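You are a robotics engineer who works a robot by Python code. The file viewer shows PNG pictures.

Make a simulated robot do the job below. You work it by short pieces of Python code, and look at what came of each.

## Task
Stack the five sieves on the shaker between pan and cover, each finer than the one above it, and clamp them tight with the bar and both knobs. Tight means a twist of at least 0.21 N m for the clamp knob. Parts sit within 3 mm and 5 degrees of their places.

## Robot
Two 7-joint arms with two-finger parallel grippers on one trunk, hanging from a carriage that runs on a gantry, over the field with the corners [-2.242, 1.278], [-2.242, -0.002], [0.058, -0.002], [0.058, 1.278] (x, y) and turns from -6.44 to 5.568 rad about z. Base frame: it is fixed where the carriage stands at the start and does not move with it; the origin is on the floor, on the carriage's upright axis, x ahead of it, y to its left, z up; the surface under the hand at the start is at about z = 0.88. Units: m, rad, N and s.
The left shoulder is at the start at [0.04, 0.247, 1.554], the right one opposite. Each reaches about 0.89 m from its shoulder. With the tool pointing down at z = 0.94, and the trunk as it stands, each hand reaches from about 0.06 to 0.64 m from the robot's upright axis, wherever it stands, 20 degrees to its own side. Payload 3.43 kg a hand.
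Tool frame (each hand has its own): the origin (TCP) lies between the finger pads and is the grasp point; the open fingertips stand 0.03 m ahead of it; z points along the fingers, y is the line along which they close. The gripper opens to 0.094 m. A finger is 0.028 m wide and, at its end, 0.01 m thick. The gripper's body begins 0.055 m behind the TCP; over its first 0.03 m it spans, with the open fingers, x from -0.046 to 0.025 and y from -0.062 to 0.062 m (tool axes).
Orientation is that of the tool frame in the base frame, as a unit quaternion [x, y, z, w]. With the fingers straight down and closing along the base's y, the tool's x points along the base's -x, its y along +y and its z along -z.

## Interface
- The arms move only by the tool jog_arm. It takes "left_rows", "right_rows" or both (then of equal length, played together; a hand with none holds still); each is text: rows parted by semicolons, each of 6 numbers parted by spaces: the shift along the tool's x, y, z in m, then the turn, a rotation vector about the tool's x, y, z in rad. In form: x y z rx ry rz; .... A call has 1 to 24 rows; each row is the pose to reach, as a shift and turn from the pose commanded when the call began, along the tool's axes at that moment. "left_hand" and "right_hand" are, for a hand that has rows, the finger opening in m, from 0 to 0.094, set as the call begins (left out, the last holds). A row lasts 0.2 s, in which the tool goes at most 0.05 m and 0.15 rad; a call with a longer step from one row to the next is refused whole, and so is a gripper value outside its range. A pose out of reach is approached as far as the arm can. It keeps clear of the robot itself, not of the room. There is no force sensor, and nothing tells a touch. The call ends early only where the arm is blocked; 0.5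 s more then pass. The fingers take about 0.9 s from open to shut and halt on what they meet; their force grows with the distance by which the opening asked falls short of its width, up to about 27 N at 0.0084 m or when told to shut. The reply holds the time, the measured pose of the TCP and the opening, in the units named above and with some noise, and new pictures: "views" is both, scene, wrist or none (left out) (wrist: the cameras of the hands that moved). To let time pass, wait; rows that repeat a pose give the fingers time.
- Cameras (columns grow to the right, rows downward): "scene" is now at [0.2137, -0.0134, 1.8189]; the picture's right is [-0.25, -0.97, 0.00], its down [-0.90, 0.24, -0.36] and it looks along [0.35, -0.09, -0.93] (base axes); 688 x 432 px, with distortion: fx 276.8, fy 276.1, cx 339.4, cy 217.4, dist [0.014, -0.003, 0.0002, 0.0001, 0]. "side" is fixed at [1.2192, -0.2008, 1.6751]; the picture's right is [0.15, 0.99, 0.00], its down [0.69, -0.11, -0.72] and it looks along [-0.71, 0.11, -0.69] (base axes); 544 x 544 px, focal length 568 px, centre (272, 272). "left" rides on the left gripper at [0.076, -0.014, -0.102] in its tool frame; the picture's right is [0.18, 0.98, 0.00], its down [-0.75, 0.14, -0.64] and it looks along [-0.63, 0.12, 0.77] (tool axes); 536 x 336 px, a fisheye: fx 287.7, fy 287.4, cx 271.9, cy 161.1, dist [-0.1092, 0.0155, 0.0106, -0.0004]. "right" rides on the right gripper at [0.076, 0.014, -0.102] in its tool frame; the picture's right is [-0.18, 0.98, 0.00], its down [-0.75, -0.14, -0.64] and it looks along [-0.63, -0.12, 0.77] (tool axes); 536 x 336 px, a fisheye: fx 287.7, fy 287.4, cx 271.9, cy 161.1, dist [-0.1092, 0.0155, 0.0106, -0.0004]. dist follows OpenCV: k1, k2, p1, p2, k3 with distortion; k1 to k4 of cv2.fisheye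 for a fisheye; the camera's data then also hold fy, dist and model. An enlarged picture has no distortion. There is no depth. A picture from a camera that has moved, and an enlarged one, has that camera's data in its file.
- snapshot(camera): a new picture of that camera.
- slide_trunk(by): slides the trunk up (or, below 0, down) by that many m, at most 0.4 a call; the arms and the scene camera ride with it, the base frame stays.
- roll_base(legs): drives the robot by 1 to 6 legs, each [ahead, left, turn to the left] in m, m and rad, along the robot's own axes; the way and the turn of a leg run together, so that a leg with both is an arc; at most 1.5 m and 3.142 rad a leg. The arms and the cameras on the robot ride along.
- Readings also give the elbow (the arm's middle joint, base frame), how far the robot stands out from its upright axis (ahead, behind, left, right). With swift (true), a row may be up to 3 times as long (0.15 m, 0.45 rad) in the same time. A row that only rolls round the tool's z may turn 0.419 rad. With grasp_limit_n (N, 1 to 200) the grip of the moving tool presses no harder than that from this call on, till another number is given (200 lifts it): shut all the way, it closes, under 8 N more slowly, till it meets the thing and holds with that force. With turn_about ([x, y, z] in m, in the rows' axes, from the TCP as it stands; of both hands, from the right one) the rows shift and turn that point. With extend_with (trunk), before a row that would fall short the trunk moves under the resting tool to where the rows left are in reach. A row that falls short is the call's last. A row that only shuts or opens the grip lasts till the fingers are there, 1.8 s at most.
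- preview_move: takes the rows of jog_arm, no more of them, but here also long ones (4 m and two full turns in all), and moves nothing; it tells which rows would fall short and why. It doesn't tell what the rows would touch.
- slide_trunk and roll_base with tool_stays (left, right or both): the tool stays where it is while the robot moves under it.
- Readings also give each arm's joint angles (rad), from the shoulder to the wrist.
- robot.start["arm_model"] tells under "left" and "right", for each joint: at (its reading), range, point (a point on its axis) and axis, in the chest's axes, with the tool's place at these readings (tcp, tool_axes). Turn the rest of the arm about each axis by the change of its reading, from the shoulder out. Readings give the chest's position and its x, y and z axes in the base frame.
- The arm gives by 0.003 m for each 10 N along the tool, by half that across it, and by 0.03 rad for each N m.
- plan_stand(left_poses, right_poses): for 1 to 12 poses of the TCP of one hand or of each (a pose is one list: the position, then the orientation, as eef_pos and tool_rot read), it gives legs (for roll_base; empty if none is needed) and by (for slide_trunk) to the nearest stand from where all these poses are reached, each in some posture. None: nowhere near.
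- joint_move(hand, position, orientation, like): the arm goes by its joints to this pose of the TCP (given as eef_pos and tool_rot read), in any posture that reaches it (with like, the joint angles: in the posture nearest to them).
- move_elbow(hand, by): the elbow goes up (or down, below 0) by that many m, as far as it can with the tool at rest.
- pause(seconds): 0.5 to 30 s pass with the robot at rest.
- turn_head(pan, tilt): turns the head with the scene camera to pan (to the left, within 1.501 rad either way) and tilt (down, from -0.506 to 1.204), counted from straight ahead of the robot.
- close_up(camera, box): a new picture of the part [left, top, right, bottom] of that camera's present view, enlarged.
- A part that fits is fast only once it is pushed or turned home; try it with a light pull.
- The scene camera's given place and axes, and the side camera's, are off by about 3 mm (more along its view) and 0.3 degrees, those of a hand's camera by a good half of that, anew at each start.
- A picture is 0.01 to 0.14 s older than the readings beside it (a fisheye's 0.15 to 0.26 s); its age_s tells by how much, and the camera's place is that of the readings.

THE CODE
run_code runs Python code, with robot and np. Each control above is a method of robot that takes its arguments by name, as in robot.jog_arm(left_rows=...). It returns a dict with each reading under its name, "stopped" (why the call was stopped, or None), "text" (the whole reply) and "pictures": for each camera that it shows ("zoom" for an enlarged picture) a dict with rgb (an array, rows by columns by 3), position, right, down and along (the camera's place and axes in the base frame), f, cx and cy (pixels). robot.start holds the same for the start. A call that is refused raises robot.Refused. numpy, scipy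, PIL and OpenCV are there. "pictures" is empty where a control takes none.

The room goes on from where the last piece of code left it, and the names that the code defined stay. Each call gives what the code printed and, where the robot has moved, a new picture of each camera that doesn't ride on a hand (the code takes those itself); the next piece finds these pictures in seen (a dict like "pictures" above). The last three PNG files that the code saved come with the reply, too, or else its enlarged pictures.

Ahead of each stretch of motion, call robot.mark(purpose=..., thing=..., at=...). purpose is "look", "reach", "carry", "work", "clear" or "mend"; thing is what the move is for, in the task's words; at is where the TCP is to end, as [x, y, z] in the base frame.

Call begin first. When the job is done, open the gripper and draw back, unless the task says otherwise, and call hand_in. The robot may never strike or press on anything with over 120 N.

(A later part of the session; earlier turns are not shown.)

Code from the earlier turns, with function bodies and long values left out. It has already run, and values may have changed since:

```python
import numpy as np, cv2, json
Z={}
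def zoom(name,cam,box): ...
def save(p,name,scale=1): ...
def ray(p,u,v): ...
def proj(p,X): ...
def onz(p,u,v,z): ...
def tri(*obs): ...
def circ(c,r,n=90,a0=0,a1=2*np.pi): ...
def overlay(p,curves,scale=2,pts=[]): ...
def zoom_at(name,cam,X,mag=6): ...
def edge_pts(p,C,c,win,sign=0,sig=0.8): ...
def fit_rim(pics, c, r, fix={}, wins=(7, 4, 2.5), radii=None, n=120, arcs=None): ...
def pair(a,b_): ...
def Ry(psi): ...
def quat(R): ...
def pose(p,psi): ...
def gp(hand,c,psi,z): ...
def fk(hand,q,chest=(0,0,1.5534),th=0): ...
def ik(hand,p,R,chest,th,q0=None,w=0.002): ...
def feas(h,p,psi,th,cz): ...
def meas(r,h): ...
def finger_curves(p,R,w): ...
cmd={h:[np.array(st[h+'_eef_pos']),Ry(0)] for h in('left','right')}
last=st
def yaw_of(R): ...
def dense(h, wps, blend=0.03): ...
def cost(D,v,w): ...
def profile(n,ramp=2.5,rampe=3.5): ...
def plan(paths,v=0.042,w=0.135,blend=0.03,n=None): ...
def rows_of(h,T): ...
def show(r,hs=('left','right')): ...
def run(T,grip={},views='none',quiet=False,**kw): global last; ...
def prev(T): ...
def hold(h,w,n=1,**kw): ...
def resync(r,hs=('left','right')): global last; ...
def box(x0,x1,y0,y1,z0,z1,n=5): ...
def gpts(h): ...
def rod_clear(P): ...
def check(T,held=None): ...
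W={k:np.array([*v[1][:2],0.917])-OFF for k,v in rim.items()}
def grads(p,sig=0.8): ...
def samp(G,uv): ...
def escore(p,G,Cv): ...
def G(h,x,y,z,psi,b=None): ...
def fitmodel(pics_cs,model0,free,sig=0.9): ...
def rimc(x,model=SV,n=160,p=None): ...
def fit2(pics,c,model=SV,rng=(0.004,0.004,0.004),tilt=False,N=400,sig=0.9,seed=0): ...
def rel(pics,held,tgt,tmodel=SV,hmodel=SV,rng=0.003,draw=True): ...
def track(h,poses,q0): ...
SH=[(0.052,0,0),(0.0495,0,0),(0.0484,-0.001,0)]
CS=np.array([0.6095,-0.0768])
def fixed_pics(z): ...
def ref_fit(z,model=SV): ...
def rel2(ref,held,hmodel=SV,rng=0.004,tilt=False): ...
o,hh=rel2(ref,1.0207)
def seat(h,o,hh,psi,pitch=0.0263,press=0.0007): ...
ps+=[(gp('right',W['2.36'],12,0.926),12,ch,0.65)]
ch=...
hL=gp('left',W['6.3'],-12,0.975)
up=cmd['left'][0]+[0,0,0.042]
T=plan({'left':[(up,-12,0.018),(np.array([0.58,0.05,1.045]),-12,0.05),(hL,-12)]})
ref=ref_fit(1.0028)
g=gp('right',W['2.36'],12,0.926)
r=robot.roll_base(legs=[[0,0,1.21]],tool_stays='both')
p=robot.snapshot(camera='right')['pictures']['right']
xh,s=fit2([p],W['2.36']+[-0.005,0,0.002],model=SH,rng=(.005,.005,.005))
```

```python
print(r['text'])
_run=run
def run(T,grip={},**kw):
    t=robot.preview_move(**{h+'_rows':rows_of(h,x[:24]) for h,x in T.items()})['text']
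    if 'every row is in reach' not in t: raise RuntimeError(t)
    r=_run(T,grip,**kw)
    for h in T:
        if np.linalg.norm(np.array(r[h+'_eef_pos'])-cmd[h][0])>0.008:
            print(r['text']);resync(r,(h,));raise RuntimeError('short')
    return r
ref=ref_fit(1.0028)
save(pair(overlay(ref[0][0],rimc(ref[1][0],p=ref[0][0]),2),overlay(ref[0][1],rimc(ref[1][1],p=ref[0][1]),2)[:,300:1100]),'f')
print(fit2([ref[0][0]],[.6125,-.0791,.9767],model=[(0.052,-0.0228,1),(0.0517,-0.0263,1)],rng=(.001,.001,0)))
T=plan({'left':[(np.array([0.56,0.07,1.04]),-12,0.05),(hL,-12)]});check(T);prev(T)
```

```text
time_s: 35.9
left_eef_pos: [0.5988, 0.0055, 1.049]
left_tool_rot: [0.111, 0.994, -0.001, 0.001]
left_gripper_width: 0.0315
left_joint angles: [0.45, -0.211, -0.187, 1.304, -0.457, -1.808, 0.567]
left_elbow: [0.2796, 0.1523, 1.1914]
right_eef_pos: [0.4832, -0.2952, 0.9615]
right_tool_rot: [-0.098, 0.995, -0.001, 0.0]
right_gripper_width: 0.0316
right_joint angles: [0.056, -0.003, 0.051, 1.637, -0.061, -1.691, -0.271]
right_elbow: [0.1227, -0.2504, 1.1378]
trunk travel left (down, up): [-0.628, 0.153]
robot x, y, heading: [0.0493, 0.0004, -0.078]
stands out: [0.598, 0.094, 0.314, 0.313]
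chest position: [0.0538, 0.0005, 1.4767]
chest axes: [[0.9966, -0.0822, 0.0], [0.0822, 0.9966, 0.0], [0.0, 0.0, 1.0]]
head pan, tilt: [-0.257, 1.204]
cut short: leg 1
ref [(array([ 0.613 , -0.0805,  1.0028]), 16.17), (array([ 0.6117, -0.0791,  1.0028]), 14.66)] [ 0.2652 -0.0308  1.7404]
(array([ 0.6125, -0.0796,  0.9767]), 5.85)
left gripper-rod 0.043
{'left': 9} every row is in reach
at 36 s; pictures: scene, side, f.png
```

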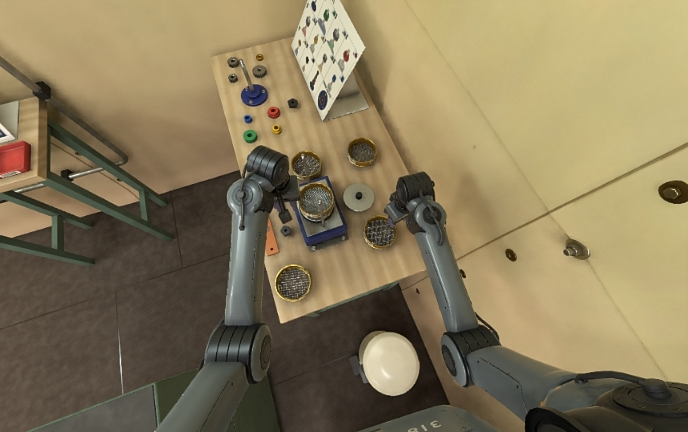

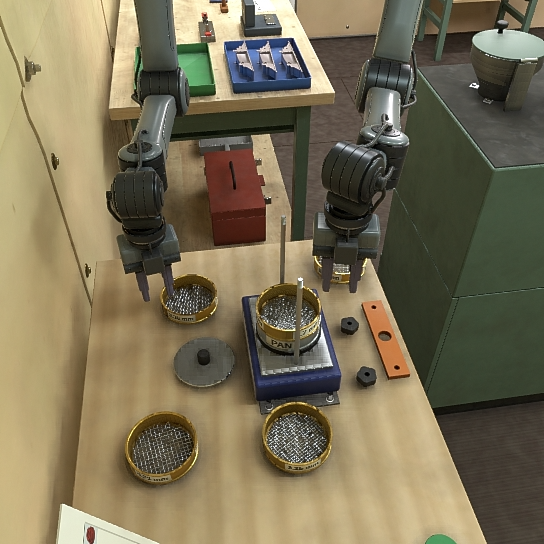

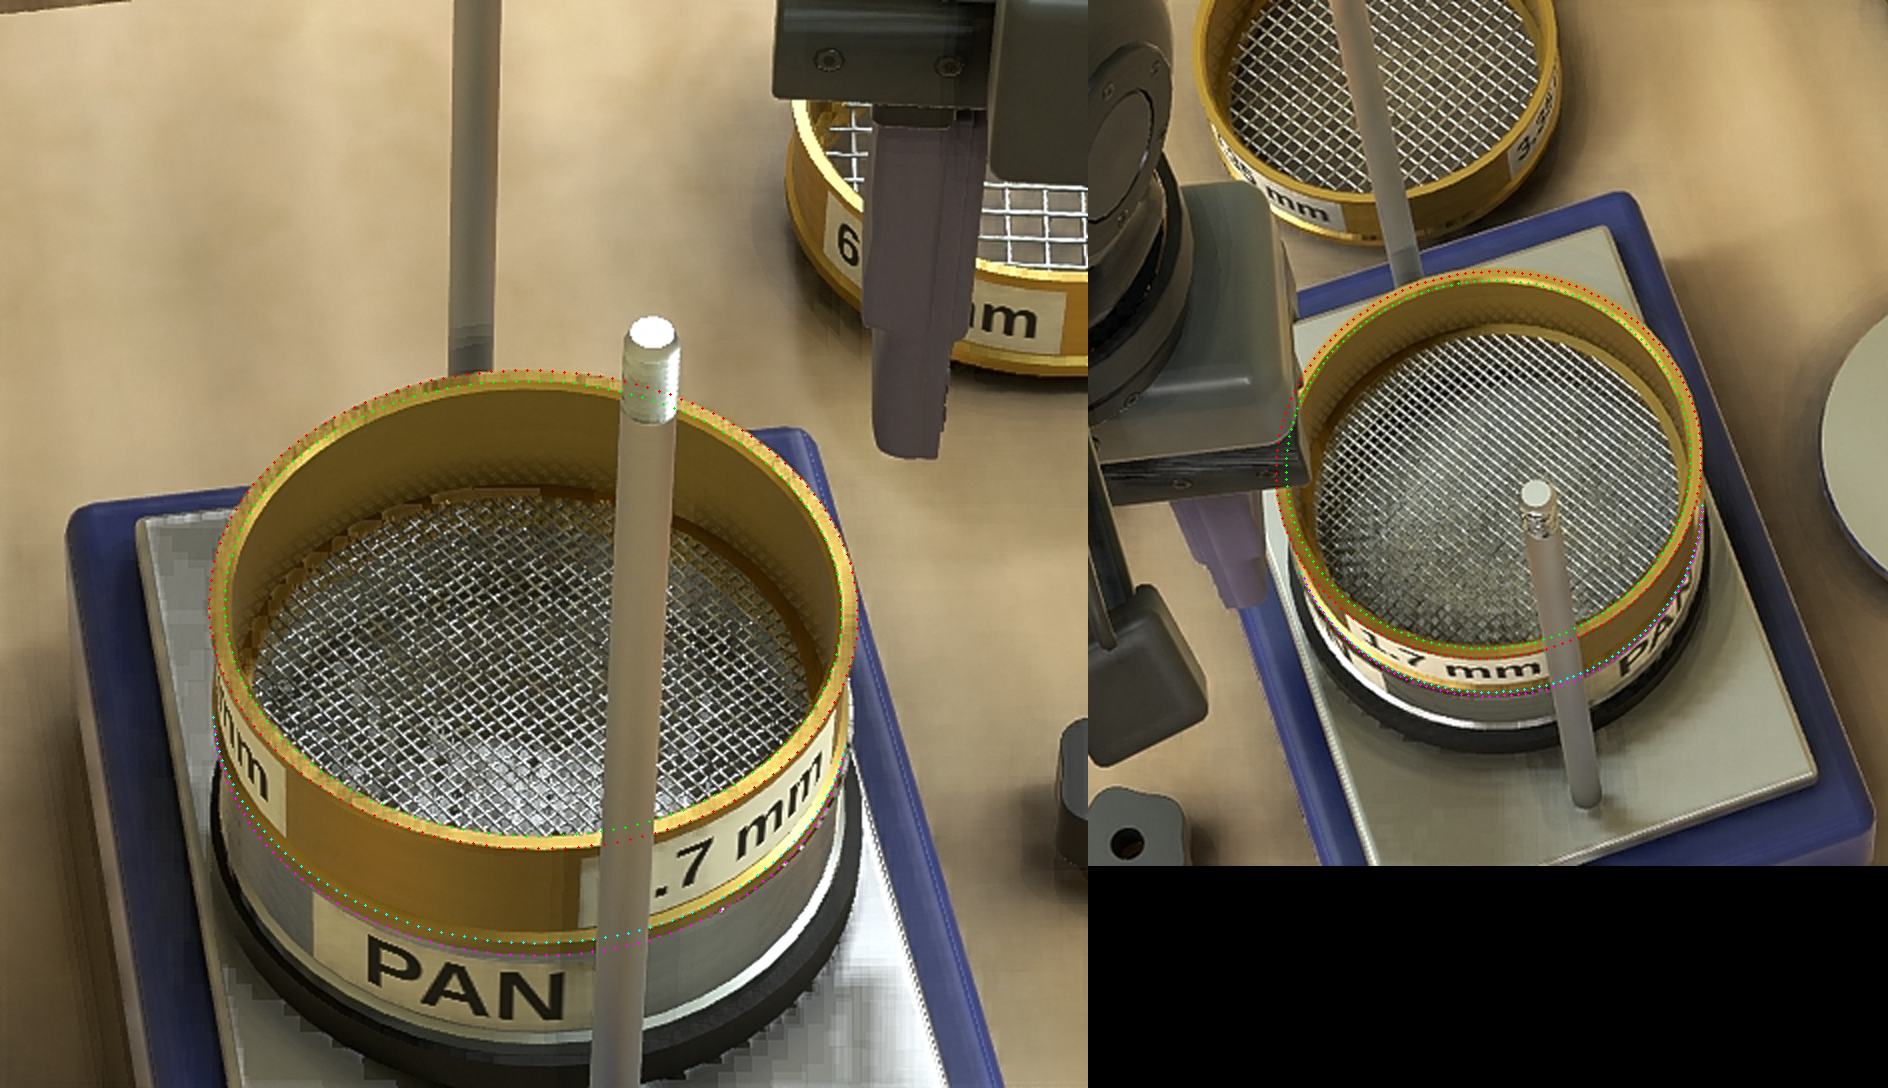

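```python
g=gp('right',[0.4752,-0.2408],12,0.9262)
robot.mark(purpose='reach',thing='2.36 mm sieve',at=[float(v) for v in g])
T=plan({'left':[(np.array([0.56,0.07,1.04]),-12,0.05),(hL,-12)],'right':[(g+[0,0,0.022],12,0.008),(g,12)]})
run(T)
r=hold('right',0.0,views='wrist')
p=r['pictures']['right'];pp,RR=meas(r,'right')
xh,s=fit2([p],xh,model=SH,rng=(.003,.003,.003));print(xh,s,RR.T@(xh-pp))
save(overlay(p,rimc(xh,SH),2),'w')
CR=np.array([0.6088,-0.0785]);zc=1.0565
T=plan({'right':[G('right',0.4752,-0.2408,0.985,12,0.045),G('right',CR[0],-0.195,zc+.003,12,0.06),G('right',*CR,zc,12)]},v=0.036)
check(T,'right');prev(T);print(T['right'])
```

```text
left [0.4245 0.1116 0.9759] yaw -11.9 z [-0.0022 -0.0018 -1.    ] err [-0.4015 -0.187   0.9   ] w 0.0315 elbow [0.0891, 0.2118, 1.1356] q [-0.162, -0.079, -0.119, 1.88, -0.539, -1.756, 0.513]
right [ 0.4854 -0.2913  0.9272] yaw 11.8 z [ 0.0002 -0.002  -1.    ] err [-0.258  -1.2992  1.    ] w 0.0316 elbow [0.1266, -0.2551, 1.1372] q [0.063, 0.002, 0.031, 1.532, -0.059, -1.593, -0.262]
t 37.9 chest [0.0538, 0.0004, 1.4767] [0.0493, 0.0004, -0.078] stopped None
right [ 0.4855 -0.2915  0.9273] yaw 11.8 z [ 0.0002 -0.002  -1.    ] err [-0.158  -1.4992  1.1   ] w 0.0043 elbow [0.1266, -0.2551, 1.1372] q [0.063, 0.002, 0.033, 1.532, -0.059, -1.593, -0.262]
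t 38.9 chest [0.0538, 0.0004, 1.4767] [0.0493, 0.0004, -0.078] stopped None
[ 0.4713 -0.2435  0.9146] 13.98 [0.0041 0.0499 0.0126]
right gripper-rod 0.027 sieve-rod 0.012
{'right': 12} every row is in reach
[[ 0.4857 -0.29    0.9331 12.    ]
 [ 0.4857 -0.29    0.9537 12.    ]
 [ 0.4968 -0.2862  0.9851 12.    ]
 [ 0.5228 -0.2773  1.0057 12.    ]
 [ 0.5515 -0.2674  1.0217 12.    ]
 [ 0.5801 -0.2568  1.0377 12.    ]
 [ 0.6045 -0.237   1.051  12.    ]
 [ 0.6175 -0.2062  1.0575 12.    ]
 [ 0.6193 -0.1719  1.0576 12.    ]
 [ 0.6193 -0.1474  1.057  12.    ]
 [ 0.6193 -0.1326  1.0566 12.    ]
 [ 0.6193 -0.1277  1.0565 12.    ]]
at 39 s; pictures: scene, side, w.png
```

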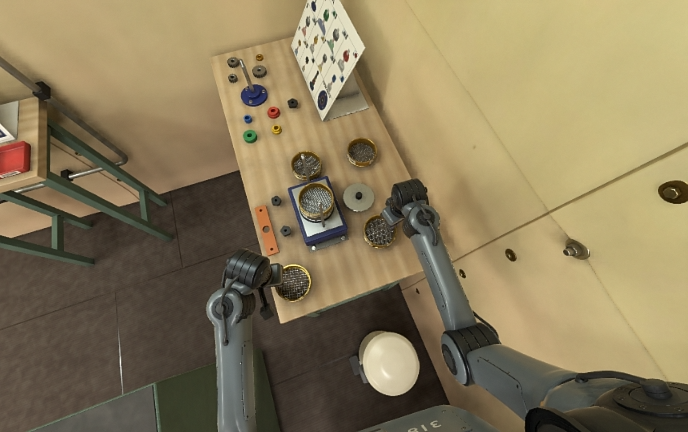

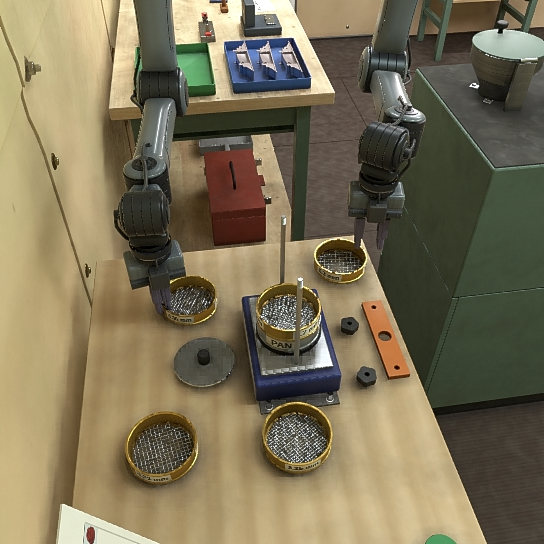

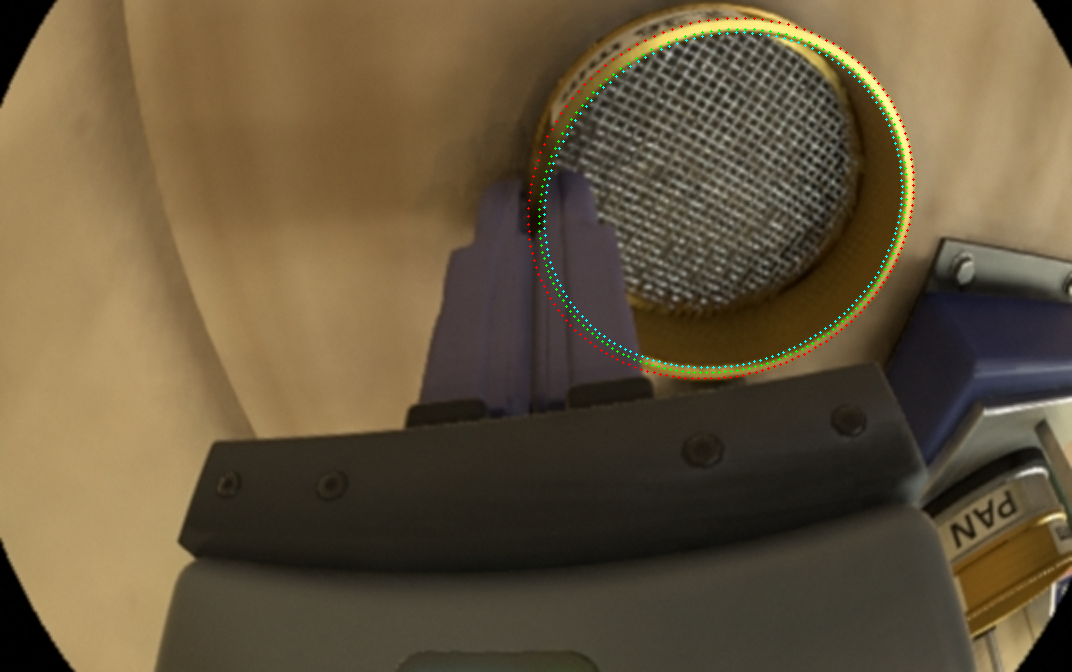

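```python
ref=ref_fit(1.0028)
CR=np.array([0.6095,-0.0758])
T=plan({'right':[G('right',0.4752,-0.2408,0.995,12,0.05),G('right',CR[0],-0.205,zc+.007,12,0.06),G('right',*CR,zc,12)]},v=0.036)
check(T,'right')
robot.mark(purpose='carry',thing='2.36 mm sieve',at=[float(v) for v in gp('right',CR,12,1.039)])
r=run(T,views='wrist')
o,hh=rel2(ref,1.047,tilt=True)
```

```text
ref [(array([ 0.613 , -0.0805,  1.0028]), 17.01), (array([ 0.612 , -0.0793,  1.0028]), 15.6)] [ 0.2652 -0.0309  1.7404]
right gripper-rod 0.024 sieve-rod 0.013
right [ 0.6172 -0.1243  1.0564] yaw 12.1 z [ 0.0044 -0.0036 -1.    ] err [-2.758   0.7008 -0.1   ] w 0.0 elbow [0.2937, -0.2024, 1.2223] q [0.632, -0.141, -0.529, 1.082, 1.011, -1.805, -0.78]
t 43.0 chest [0.0538, 0.0004, 1.4767] [0.0493, 0.0004, -0.078] stopped None
  held [ 0.6165 -0.0797  1.047 ] 6.25 diff mm [3.5312 0.8483] shift px [ 0.0035 -0.0034] 135
   tilt (array([ 0.6171, -0.0801,  1.047 ,  0.006 ,  0.0172]), 6.49)
  held [ 0.6045 -0.0809  1.047 ] 8.66 diff mm [-7.4291 -1.583 ] shift px [-0.2558 -0.3874] 40
   tilt (array([ 0.6047, -0.0807,  1.047 , -0.0261,  0.0356]), 8.88)
offset mm [-3.5999  0.0563] height above target 0.03717741277782616 res [-0.3924 -2.146   0.3924  2.146 ]
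at 43 s; pictures: scene, side, f.png
```

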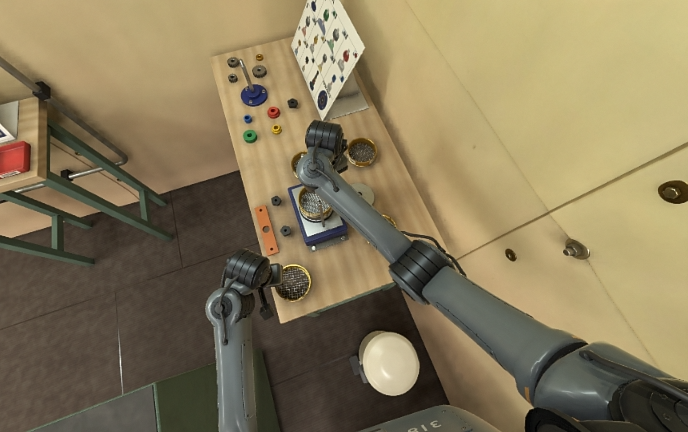

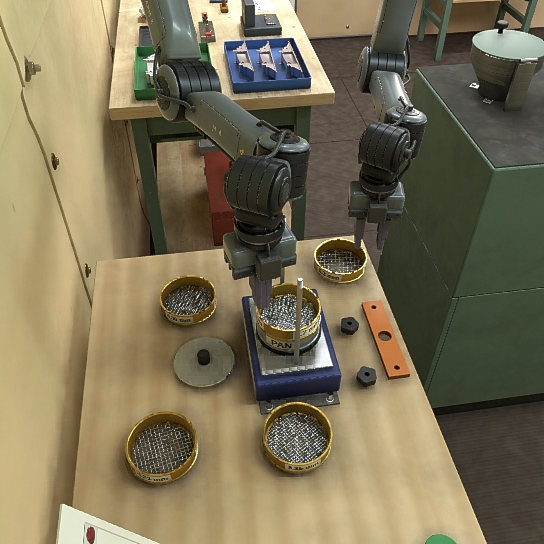

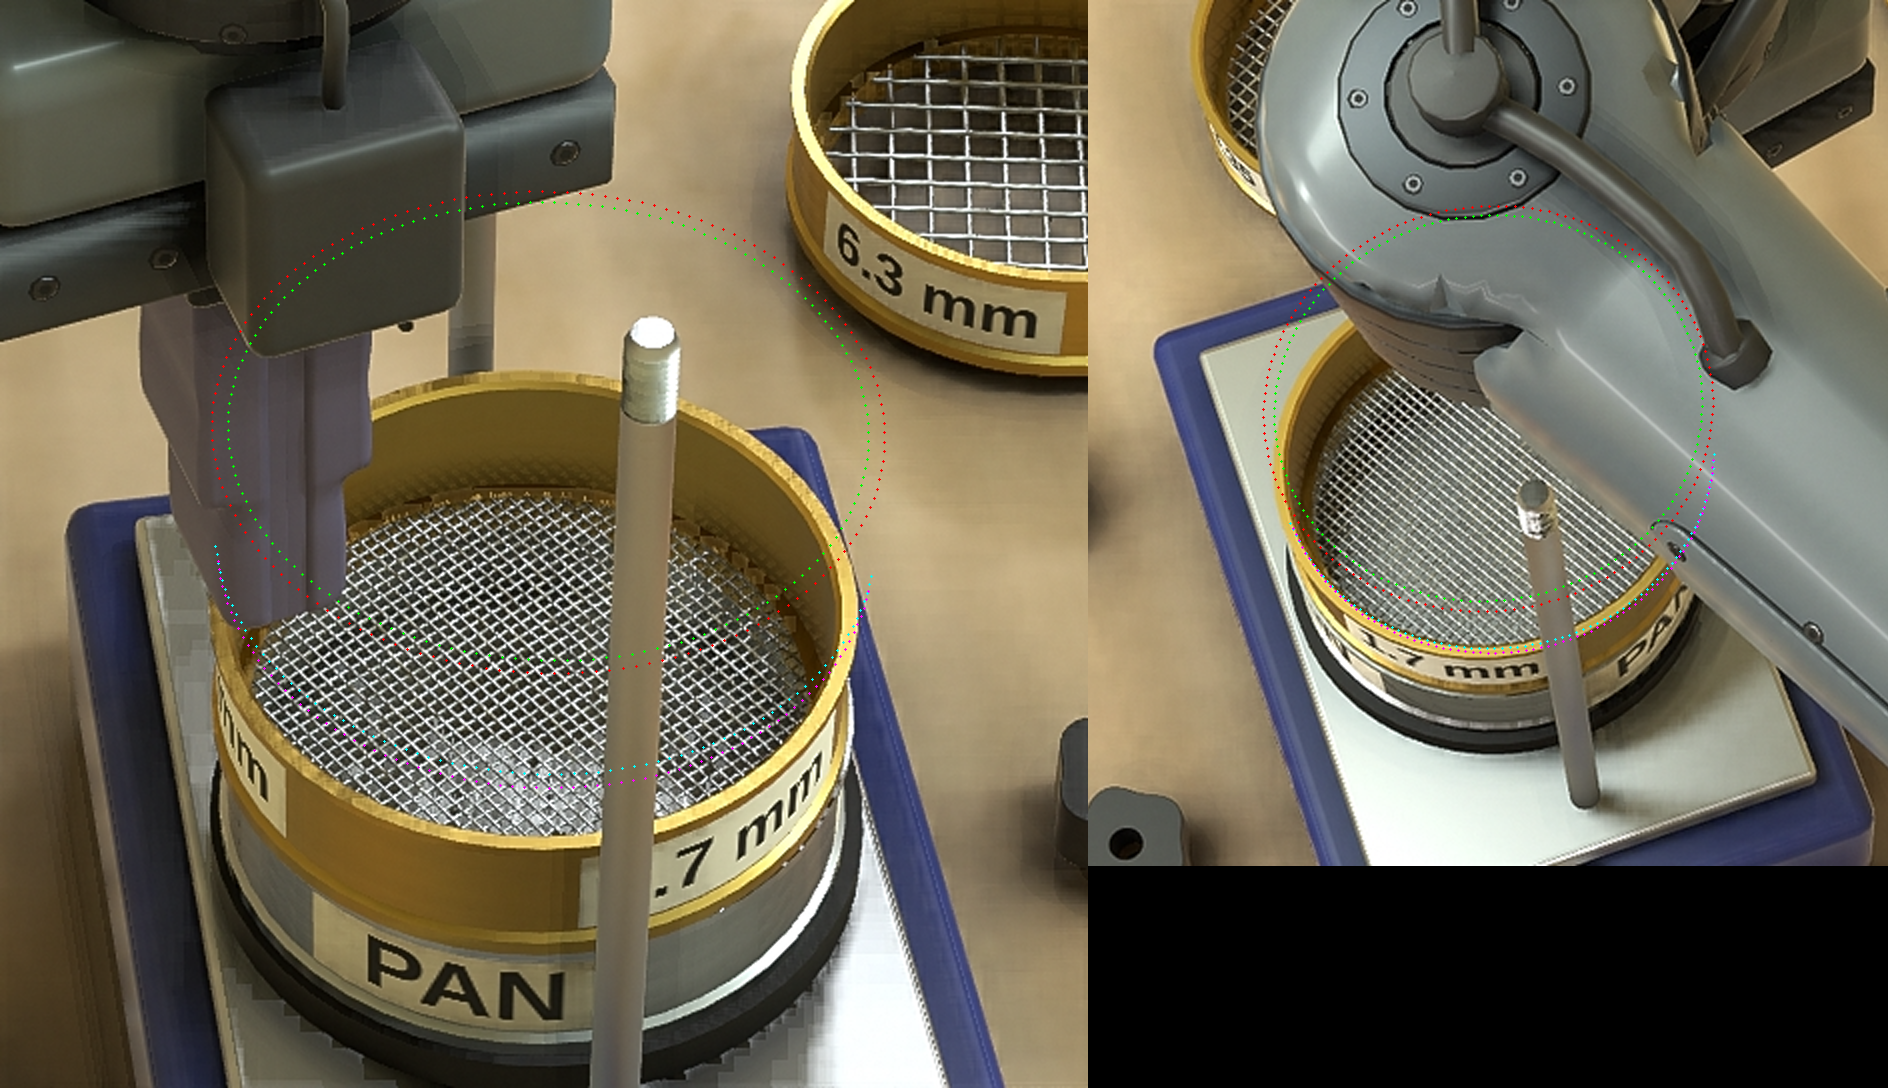

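```python
a=zoom_at('t1','side',W['2.36'],5);b_=zoom_at('t2','scene',W['2.36'],6)
x0,s=fit2([Z['S2.36']],[0.4786,-0.2418,0.9175],rng=(.003,.003,0));print('start',x0,s)
x1,s=fit2([a],x0,rng=(.01,.01,0),N=1000);print('now',x1,s)
print(fit2([a],x1,rng=(.001,.001,0),tilt=True))
save(pair(overlay(a,rimc(x1,p=a),2)[200:900,200:900],overlay(Z['S2.36'],[],2)[200:900,200:900]),'f')
save(r['pictures']['right'],'w',2)
print(r['text'])
```

```text
start [ 0.4778 -0.2418  0.9175] 16.51
now [ 0.4805 -0.2439  0.9175] 14.64
(array([ 0.4805, -0.2439,  0.9175, -0.0007,  0.0017]), 14.67)
time_s: 43.0
left_eef_pos: [0.4256, 0.1127, 0.9752]
left_tool_rot: [0.104, 0.995, -0.001, -0.002]
left_gripper_width: 0.0315
left_joint angles: [-0.159, -0.089, -0.105, 1.874, -0.578, -1.759, 0.534]
left_elbow: [0.0901, 0.2121, 1.1376]
right_eef_pos: [0.6172, -0.1243, 1.0564]
right_tool_rot: [-0.105, 0.994, -0.002, 0.002]
right_gripper_width: 0.0
right_joint angles: [0.632, -0.141, -0.529, 1.082, 1.011, -1.805, -0.78]
right_elbow: [0.2937, -0.2024, 1.2223]
right joints allow a turn about the tool's z of: [0.0, -4.189]
trunk travel left (down, up): [-0.628, 0.153]
robot x, y, heading: [0.0493, 0.0004, -0.078]
stands out: [0.626, 0.094, 0.308, 0.311]
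chest position: [0.0538, 0.0004, 1.4767]
chest axes: [[0.9966, -0.0826, 0.0], [0.0826, 0.9966, 0.0], [0.0, 0.0, 1.0]]
head pan, tilt: [-0.258, 1.204]
at 43 s; pictures: f.png, w.png
```

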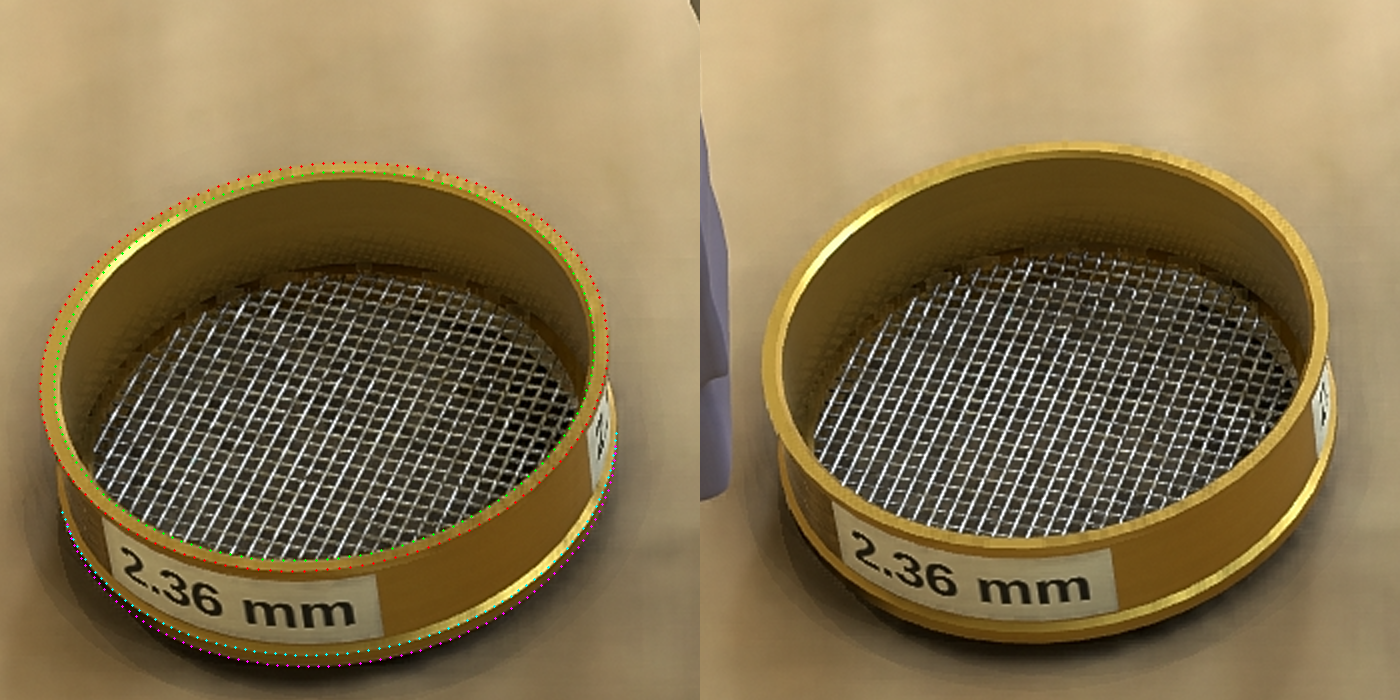

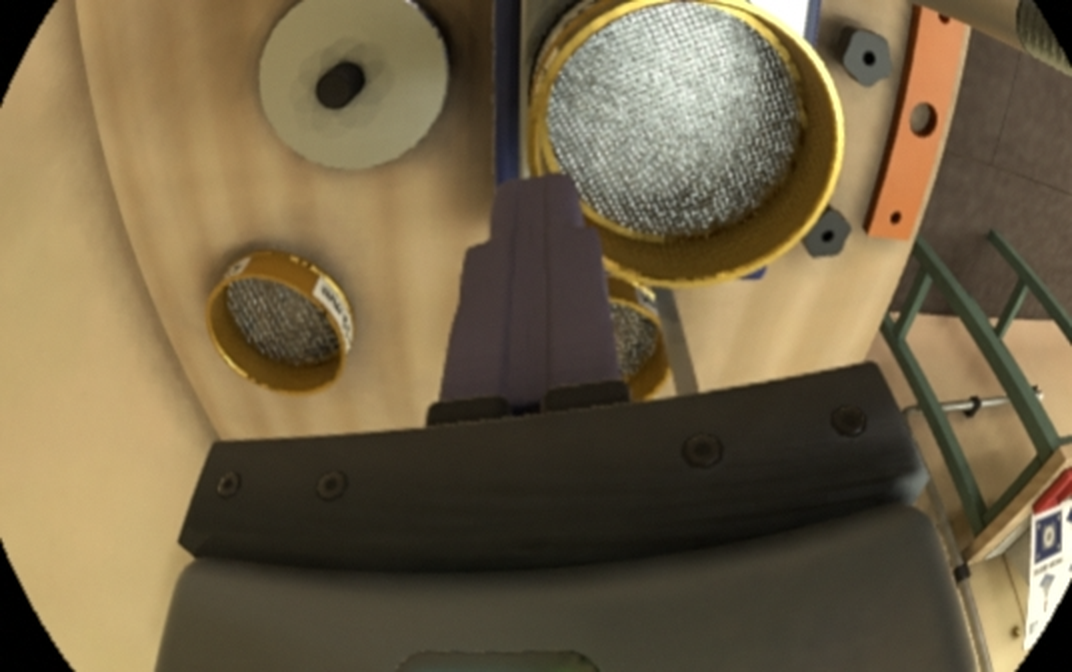

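```python
c236=np.array([0.4752,-0.2408])+(x1-x0)[:2]+[0,0.0014]
g=gp('right',c236,12,0.9242)
robot.mark(purpose='mend',thing='2.36 mm sieve',at=[float(v) for v in g])
T=plan({'right':[(np.array([0.61,-0.20,1.04]),12,0.06),(g+[0,0,0.06],12,0.03),(g+[0,0,0.03],12)]});check(T)
r=run(T,{'right':0.032},views='wrist')
p=r['pictures']['right'];pp,RR=meas(r,'right')
xh,s=fit2([p],[0.4725,-0.2447,0.914],model=SH,rng=(.004,.004,.004));print(xh,s,RR.T@(xh-pp))
save(overlay(p,rimc(xh,SH),2),'w')
```

```text
right gripper-rod 0.031
right [ 0.4872 -0.2927  0.9538] yaw 12.1 z [ 0.0042 -0.0016 -1.    ] err [-1.2323 -1.968  -0.4   ] w 0.0321 elbow [0.1557, -0.2729, 1.1484] q [0.166, 0.073, -0.244, 1.492, 1.052, -1.696, -1.112]
t 45.3 chest [0.0537, 0.0004, 1.4765] [0.0493, 0.0004, -0.078] stopped None
[ 0.471  -0.2449  0.9142] 14.25 [0.006  0.0502 0.0395]
at 45 s; pictures: scene, side, w.png
```

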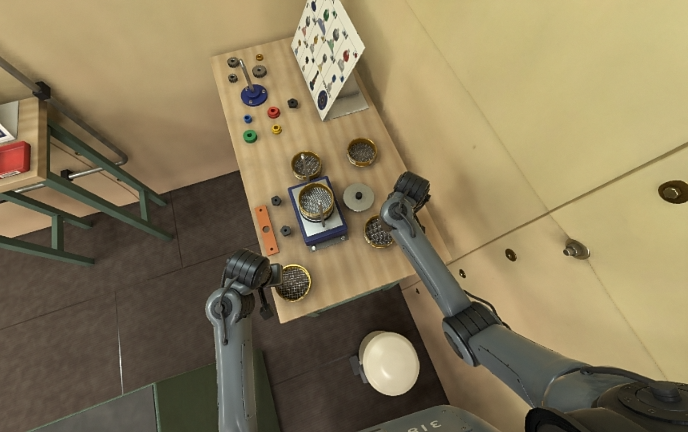

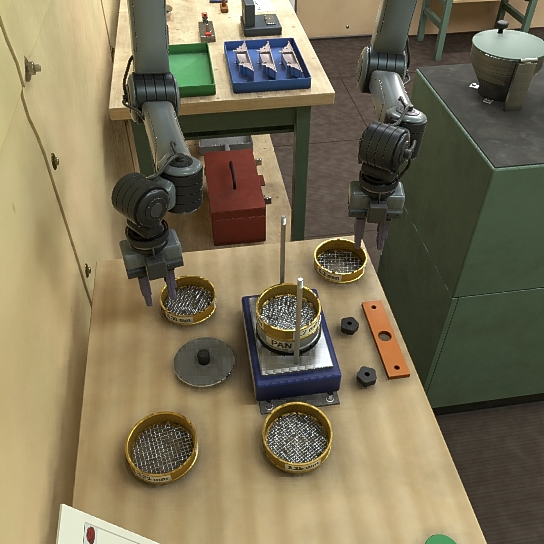

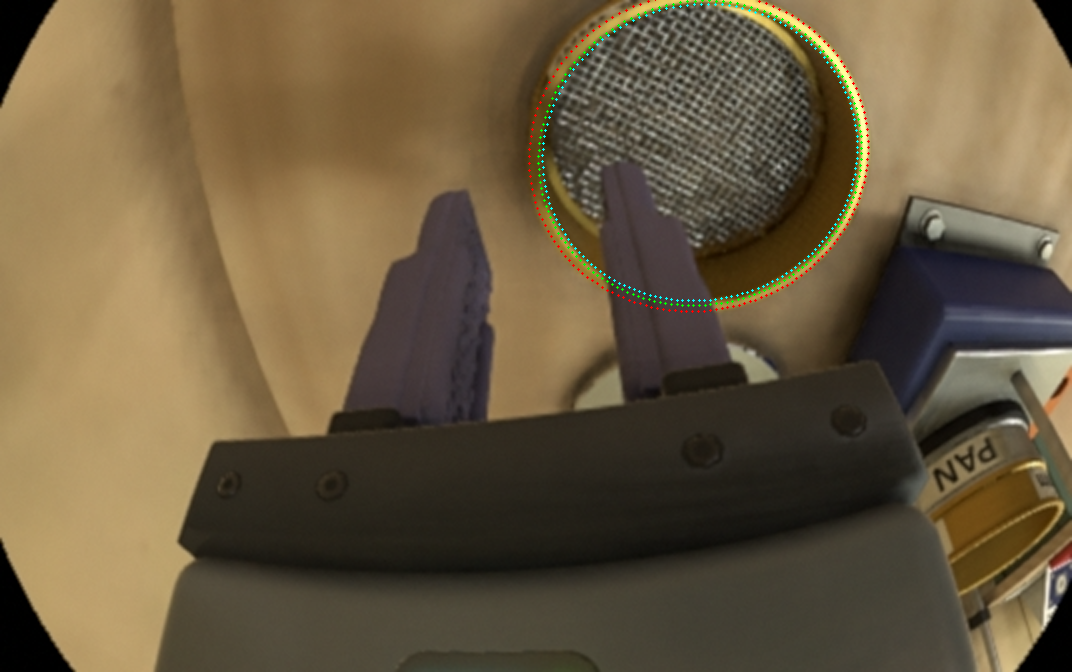

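```python
r=robot.move_elbow(hand='right',by=-0.02);show(r,('right',));last=r
g=g+[-0.0015,0,0]
run(plan({'right':[(g,12)]},v=0.018),quiet=True)
r=hold('right',0.0,views='wrist')
p=r['pictures']['right'];pp,RR=meas(r,'right')
xh,s=fit2([p],xh,model=SH,rng=(.003,.003,.003));print(xh,s,RR.T@(xh-pp))
robot.mark(purpose='carry',thing='2.36 mm sieve',at=[float(v) for v in gp('right',CR,12,1.037)])
z0=r['chest position'][2]
r=robot.slide_trunk(by=0.058);dz=r['chest position'][2]-z0
for h in cmd: cmd[h][0]=cmd[h][0]+[0,0,dz]
show(r);last=r
p=robot.snapshot(camera='right')['pictures']['right'];pp,RR=meas(r,'right')
xh,s=fit2([p],xh+[0,0,dz],model=SH,rng=(.003,.003,.003),tilt=True);print(xh,s,RR.T@(xh[:3]-pp))
save(overlay(p,rimc(xh,SH),2),'w')
```

```text
right [ 0.4884 -0.2918  0.9541] yaw 12.1 z [ 0.0024 -0.0038 -1.    ] err [-0.0323 -1.068  -0.1   ] w 0.0321 elbow [0.1431, -0.2688, 1.1426] q [0.11, 0.051, -0.152, 1.555, 0.672, -1.676, -0.815]
t 46.4 chest [0.0539, 0.0004, 1.477] [0.0493, 0.0004, -0.078] stopped None
right [ 0.4874 -0.293   0.9244] yaw 12.1 z [ 0.0042 -0.0016 -1.    ] err [ 0.4677 -2.268   0.2   ] w 0.0044 elbow [0.1388, -0.2488, 1.1418] q [0.106, -0.005, -0.094, 1.475, 0.644, -1.58, -0.843]
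t 48.8 chest [0.0538, 0.0004, 1.477] [0.0493, 0.0004, -0.078] stopped None
[ 0.4731 -0.2436  0.9147] 13.72 [0.0037 0.0513 0.0096]
left [0.4245 0.1116 1.0332] yaw -11.9 z [-0.0042 -0.0016 -1.    ] err [-0.4015 -0.187   1.1   ] w 0.0315 elbow [0.0877, 0.2141, 1.1982] q [-0.159, -0.087, -0.106, 1.874, -0.572, -1.758, 0.532]
right [ 0.4864 -0.2924  0.9827] yaw 12.1 z [ 0.0024 -0.0038 -1.    ] err [-0.5323 -1.668   1.4   ] w 0.0043 elbow [0.137, -0.2504, 1.1998] q [0.099, -0.002, -0.089, 1.482, 0.585, -1.58, -0.791]
t 50.1 chest [0.053, 0.001, 1.5341] [0.0493, 0.0004, -0.078] stopped None
[ 0.4732 -0.2441  0.9716 -0.0022  0.0041] 14.67 [0.0028 0.0501 0.0109]
at 50 s; pictures: scene, side, w.png
```

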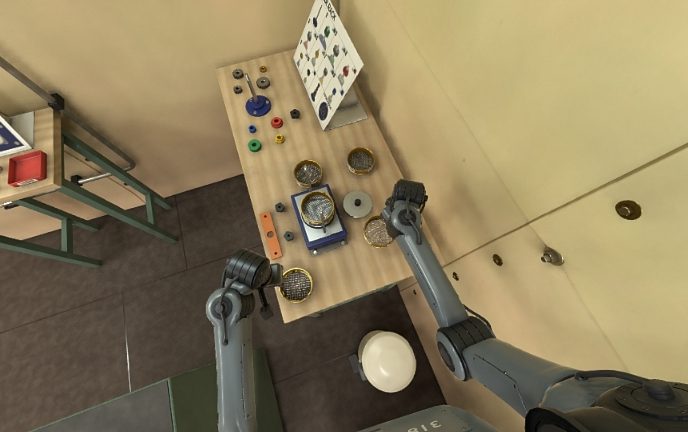

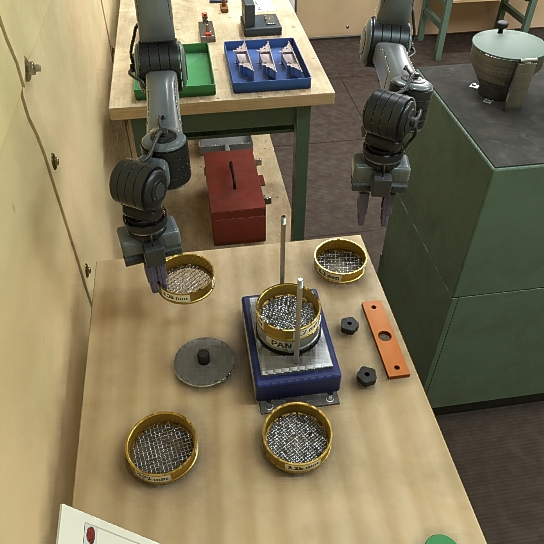

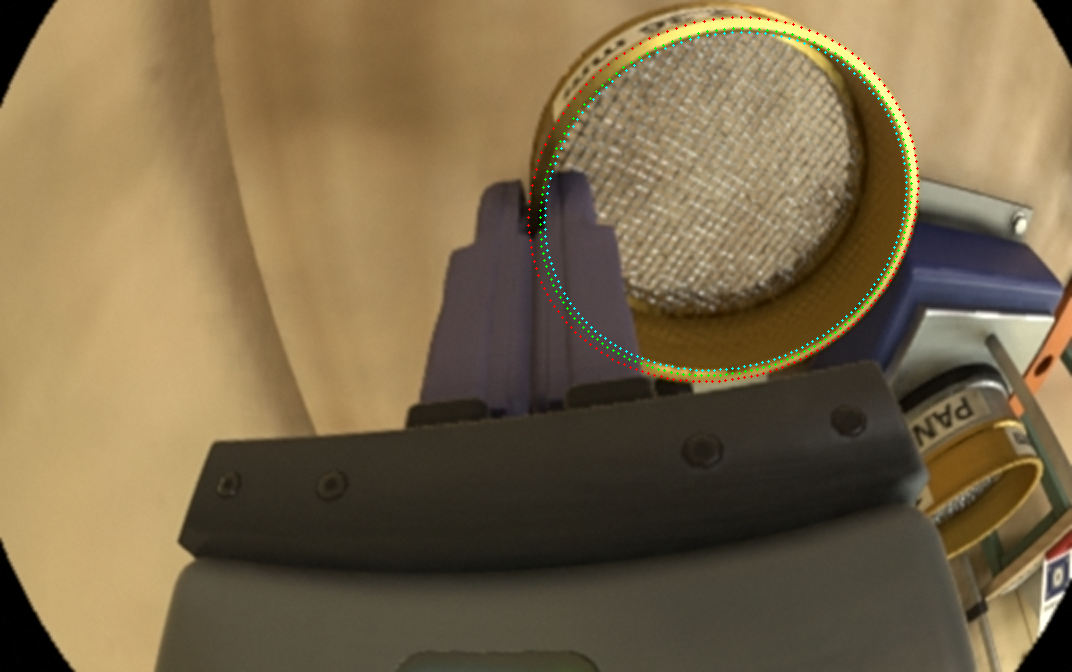

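```python
ref=ref_fit(1.0028)
CR=np.array([0.6092,-0.0755]);zc=1.0545
T=plan({'right':[G('right',CR[0]-0.01,-0.21,zc+.008,12,0.07),G('right',*CR,zc,12)]},v=0.032)
check(T,'right');print(T['right'][:,:3].T)
r=run(T,views='wrist')
o,hh=rel2(ref,1.047,tilt=True)
```

```text
ref [(array([ 0.6129, -0.0805,  1.0028]), 16.01), (array([ 0.6123, -0.0794,  1.0028]), 15.95)] [ 0.2651 -0.0309  1.7984]
right gripper-rod 0.024 sieve-rod 0.012
[[ 0.4917  0.5061  0.53    0.5539  0.5771  0.5968  0.6096  0.6147  0.6169
   0.6184  0.6193  0.6197]
 [-0.2895 -0.2858 -0.2797 -0.2735 -0.2637 -0.2457 -0.2202 -0.1914 -0.1622
  -0.1414 -0.1289 -0.1247]
 [ 0.9845  0.994   1.0098  1.0256  1.0405  1.0522  1.0581  1.0585  1.0567
   1.0555  1.0547  1.0545]]
right [ 0.6187 -0.1266  1.0564] yaw 12.1 z [ 0.0024 -0.0038 -1.    ] err [-0.958  -1.8992  1.9   ] w 0.0043 elbow [0.2734, -0.1927, 1.2663] q [0.541, -0.188, -0.349, 1.035, 0.586, -1.607, -0.485]
t 52.7 chest [0.0531, 0.0011, 1.5342] [0.0493, 0.0004, -0.078] stopped None
  held [ 0.6126 -0.0781  1.047 ] 12.49 diff mm [-0.321   2.4283] shift px [ 0.0048 -0.0308] 42
   tilt (array([ 0.6126, -0.0781,  1.047 , -0.0041,  0.0003]), 12.59)
  held [ 0.6129 -0.0767  1.047 ] 12.4 diff mm [0.614  2.6581] shift px [0.1631 0.339 ] 49
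   tilt (array([ 0.613 , -0.0767,  1.047 , -0.0012, -0.0208]), 13.29)
offset mm [0.2989 2.5025] height above target 0.044806131792508586 res [ 0.0345  0.1926 -0.0345 -0.1926]
at 53 s; pictures: scene, side, f.png
```

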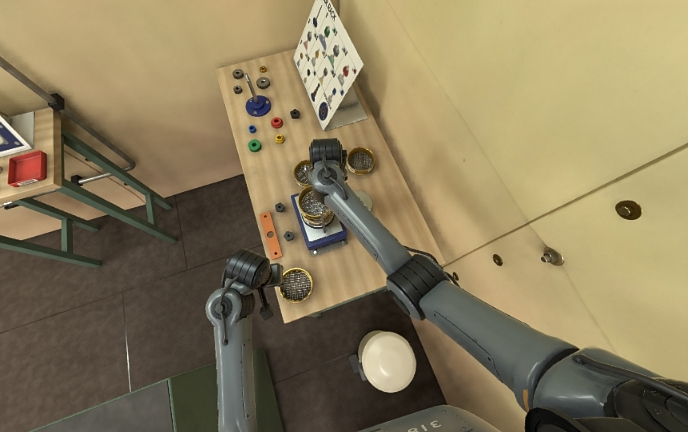

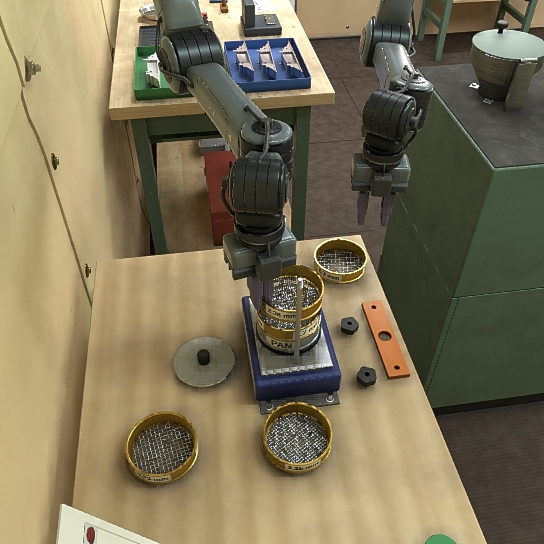

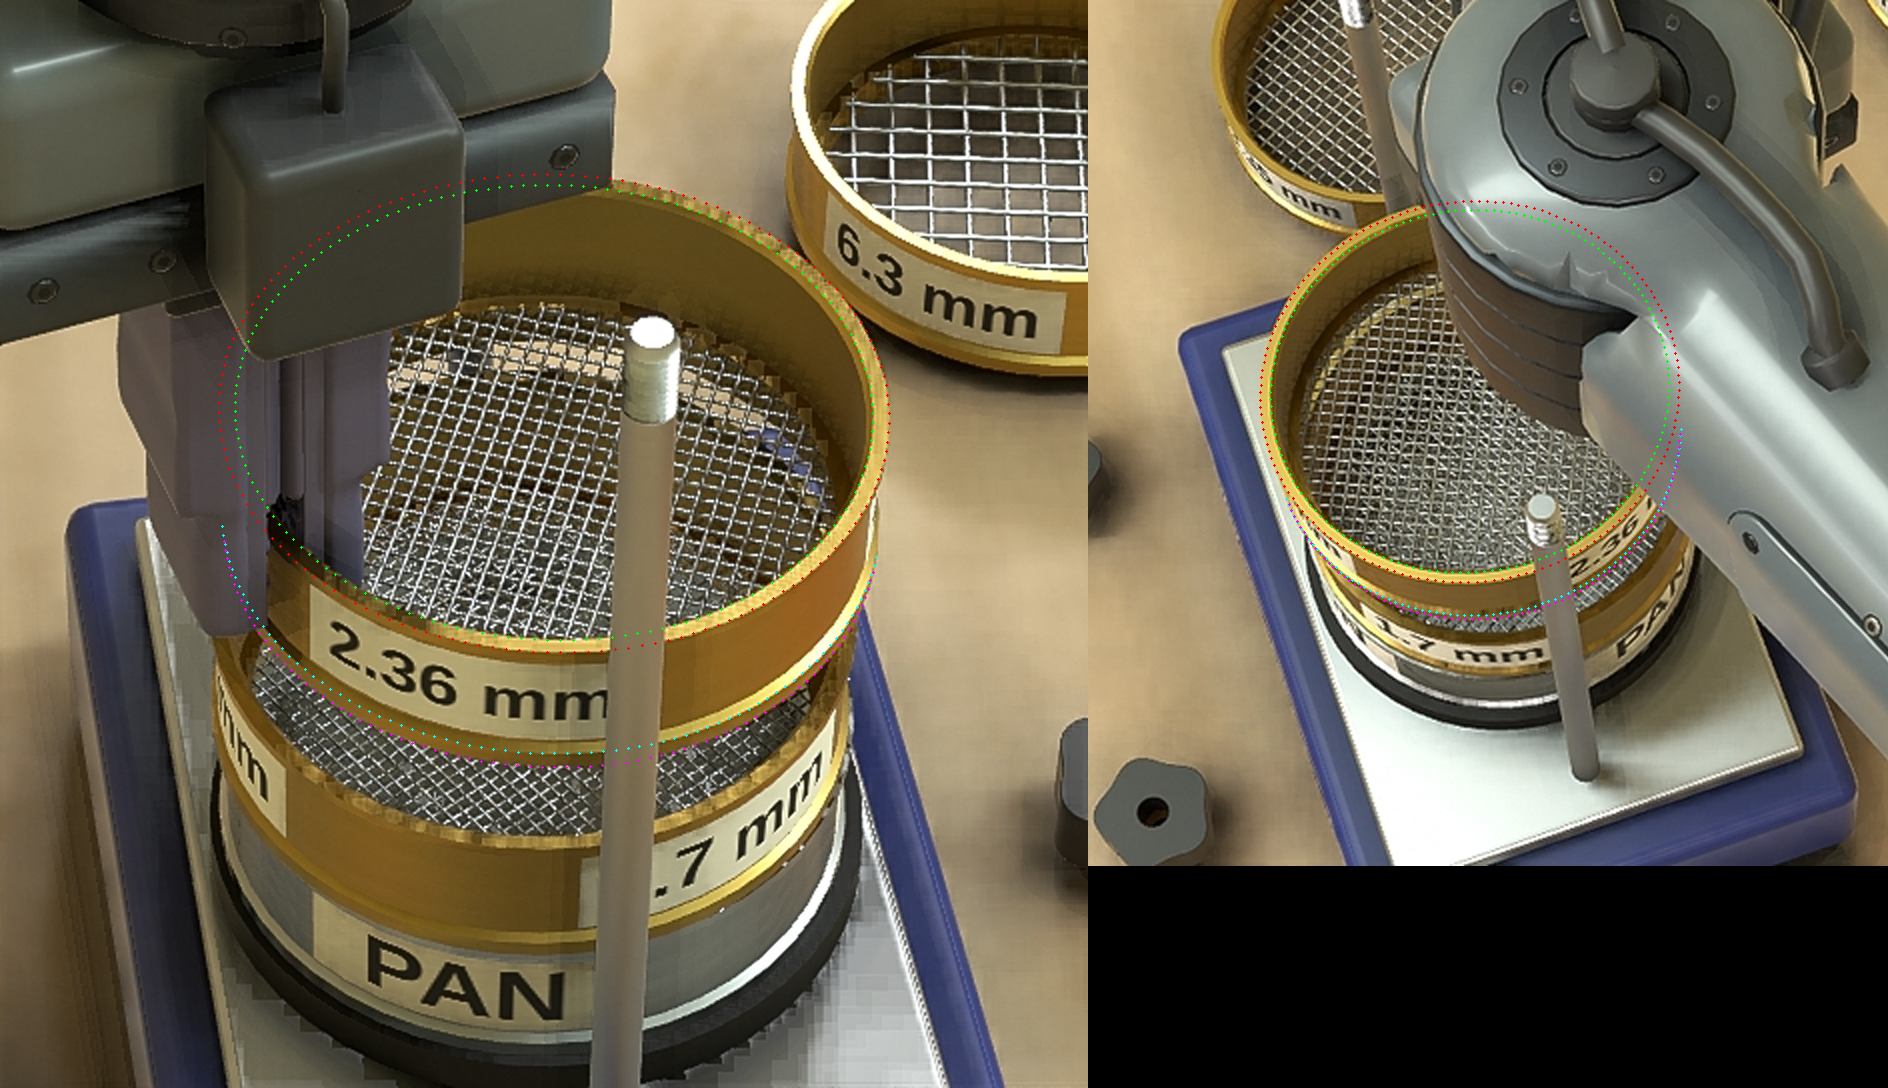

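```python
r=seat('right',o-[0,0.0005],hh,12,pitch=0.0261)
o2,h2=rel2(ref,1.029,rng=0.002,tilt=True)
```

```text
right [ 0.6186 -0.1271  1.0369] yaw 12.1 z [ 0.0024 -0.0038 -1.    ] err [-0.759  -0.3967  1.8061] w 0.0043 elbow [0.2715, -0.1871, 1.2676] q [0.534, -0.202, -0.312, 0.986, 0.562, -1.548, -0.485]
t 54.1 chest [0.0531, 0.001, 1.5342] [0.0493, 0.0004, -0.078] stopped None
  held [ 0.6121 -0.0803  1.029 ] 12.14 diff mm [-0.8478  0.2251] shift px [ 0.0151 -0.0466] 29
   tilt (array([ 0.6121, -0.0803,  1.029 , -0.0047,  0.0004]), 12.25)
  held [ 0.6116 -0.0787  1.029 ] 13.12 diff mm [-0.7309  0.6786] shift px [0.1082 0.4031] 54
   tilt (array([ 0.6117, -0.0787,  1.029 , -0.0027, -0.015 ]), 13.51)
offset mm [-0.7833  0.4503] height above target 0.026224945230767682 res [ 0.0411  0.2299 -0.0411 -0.2299]
at 54 s; pictures: scene, side, f.png
```

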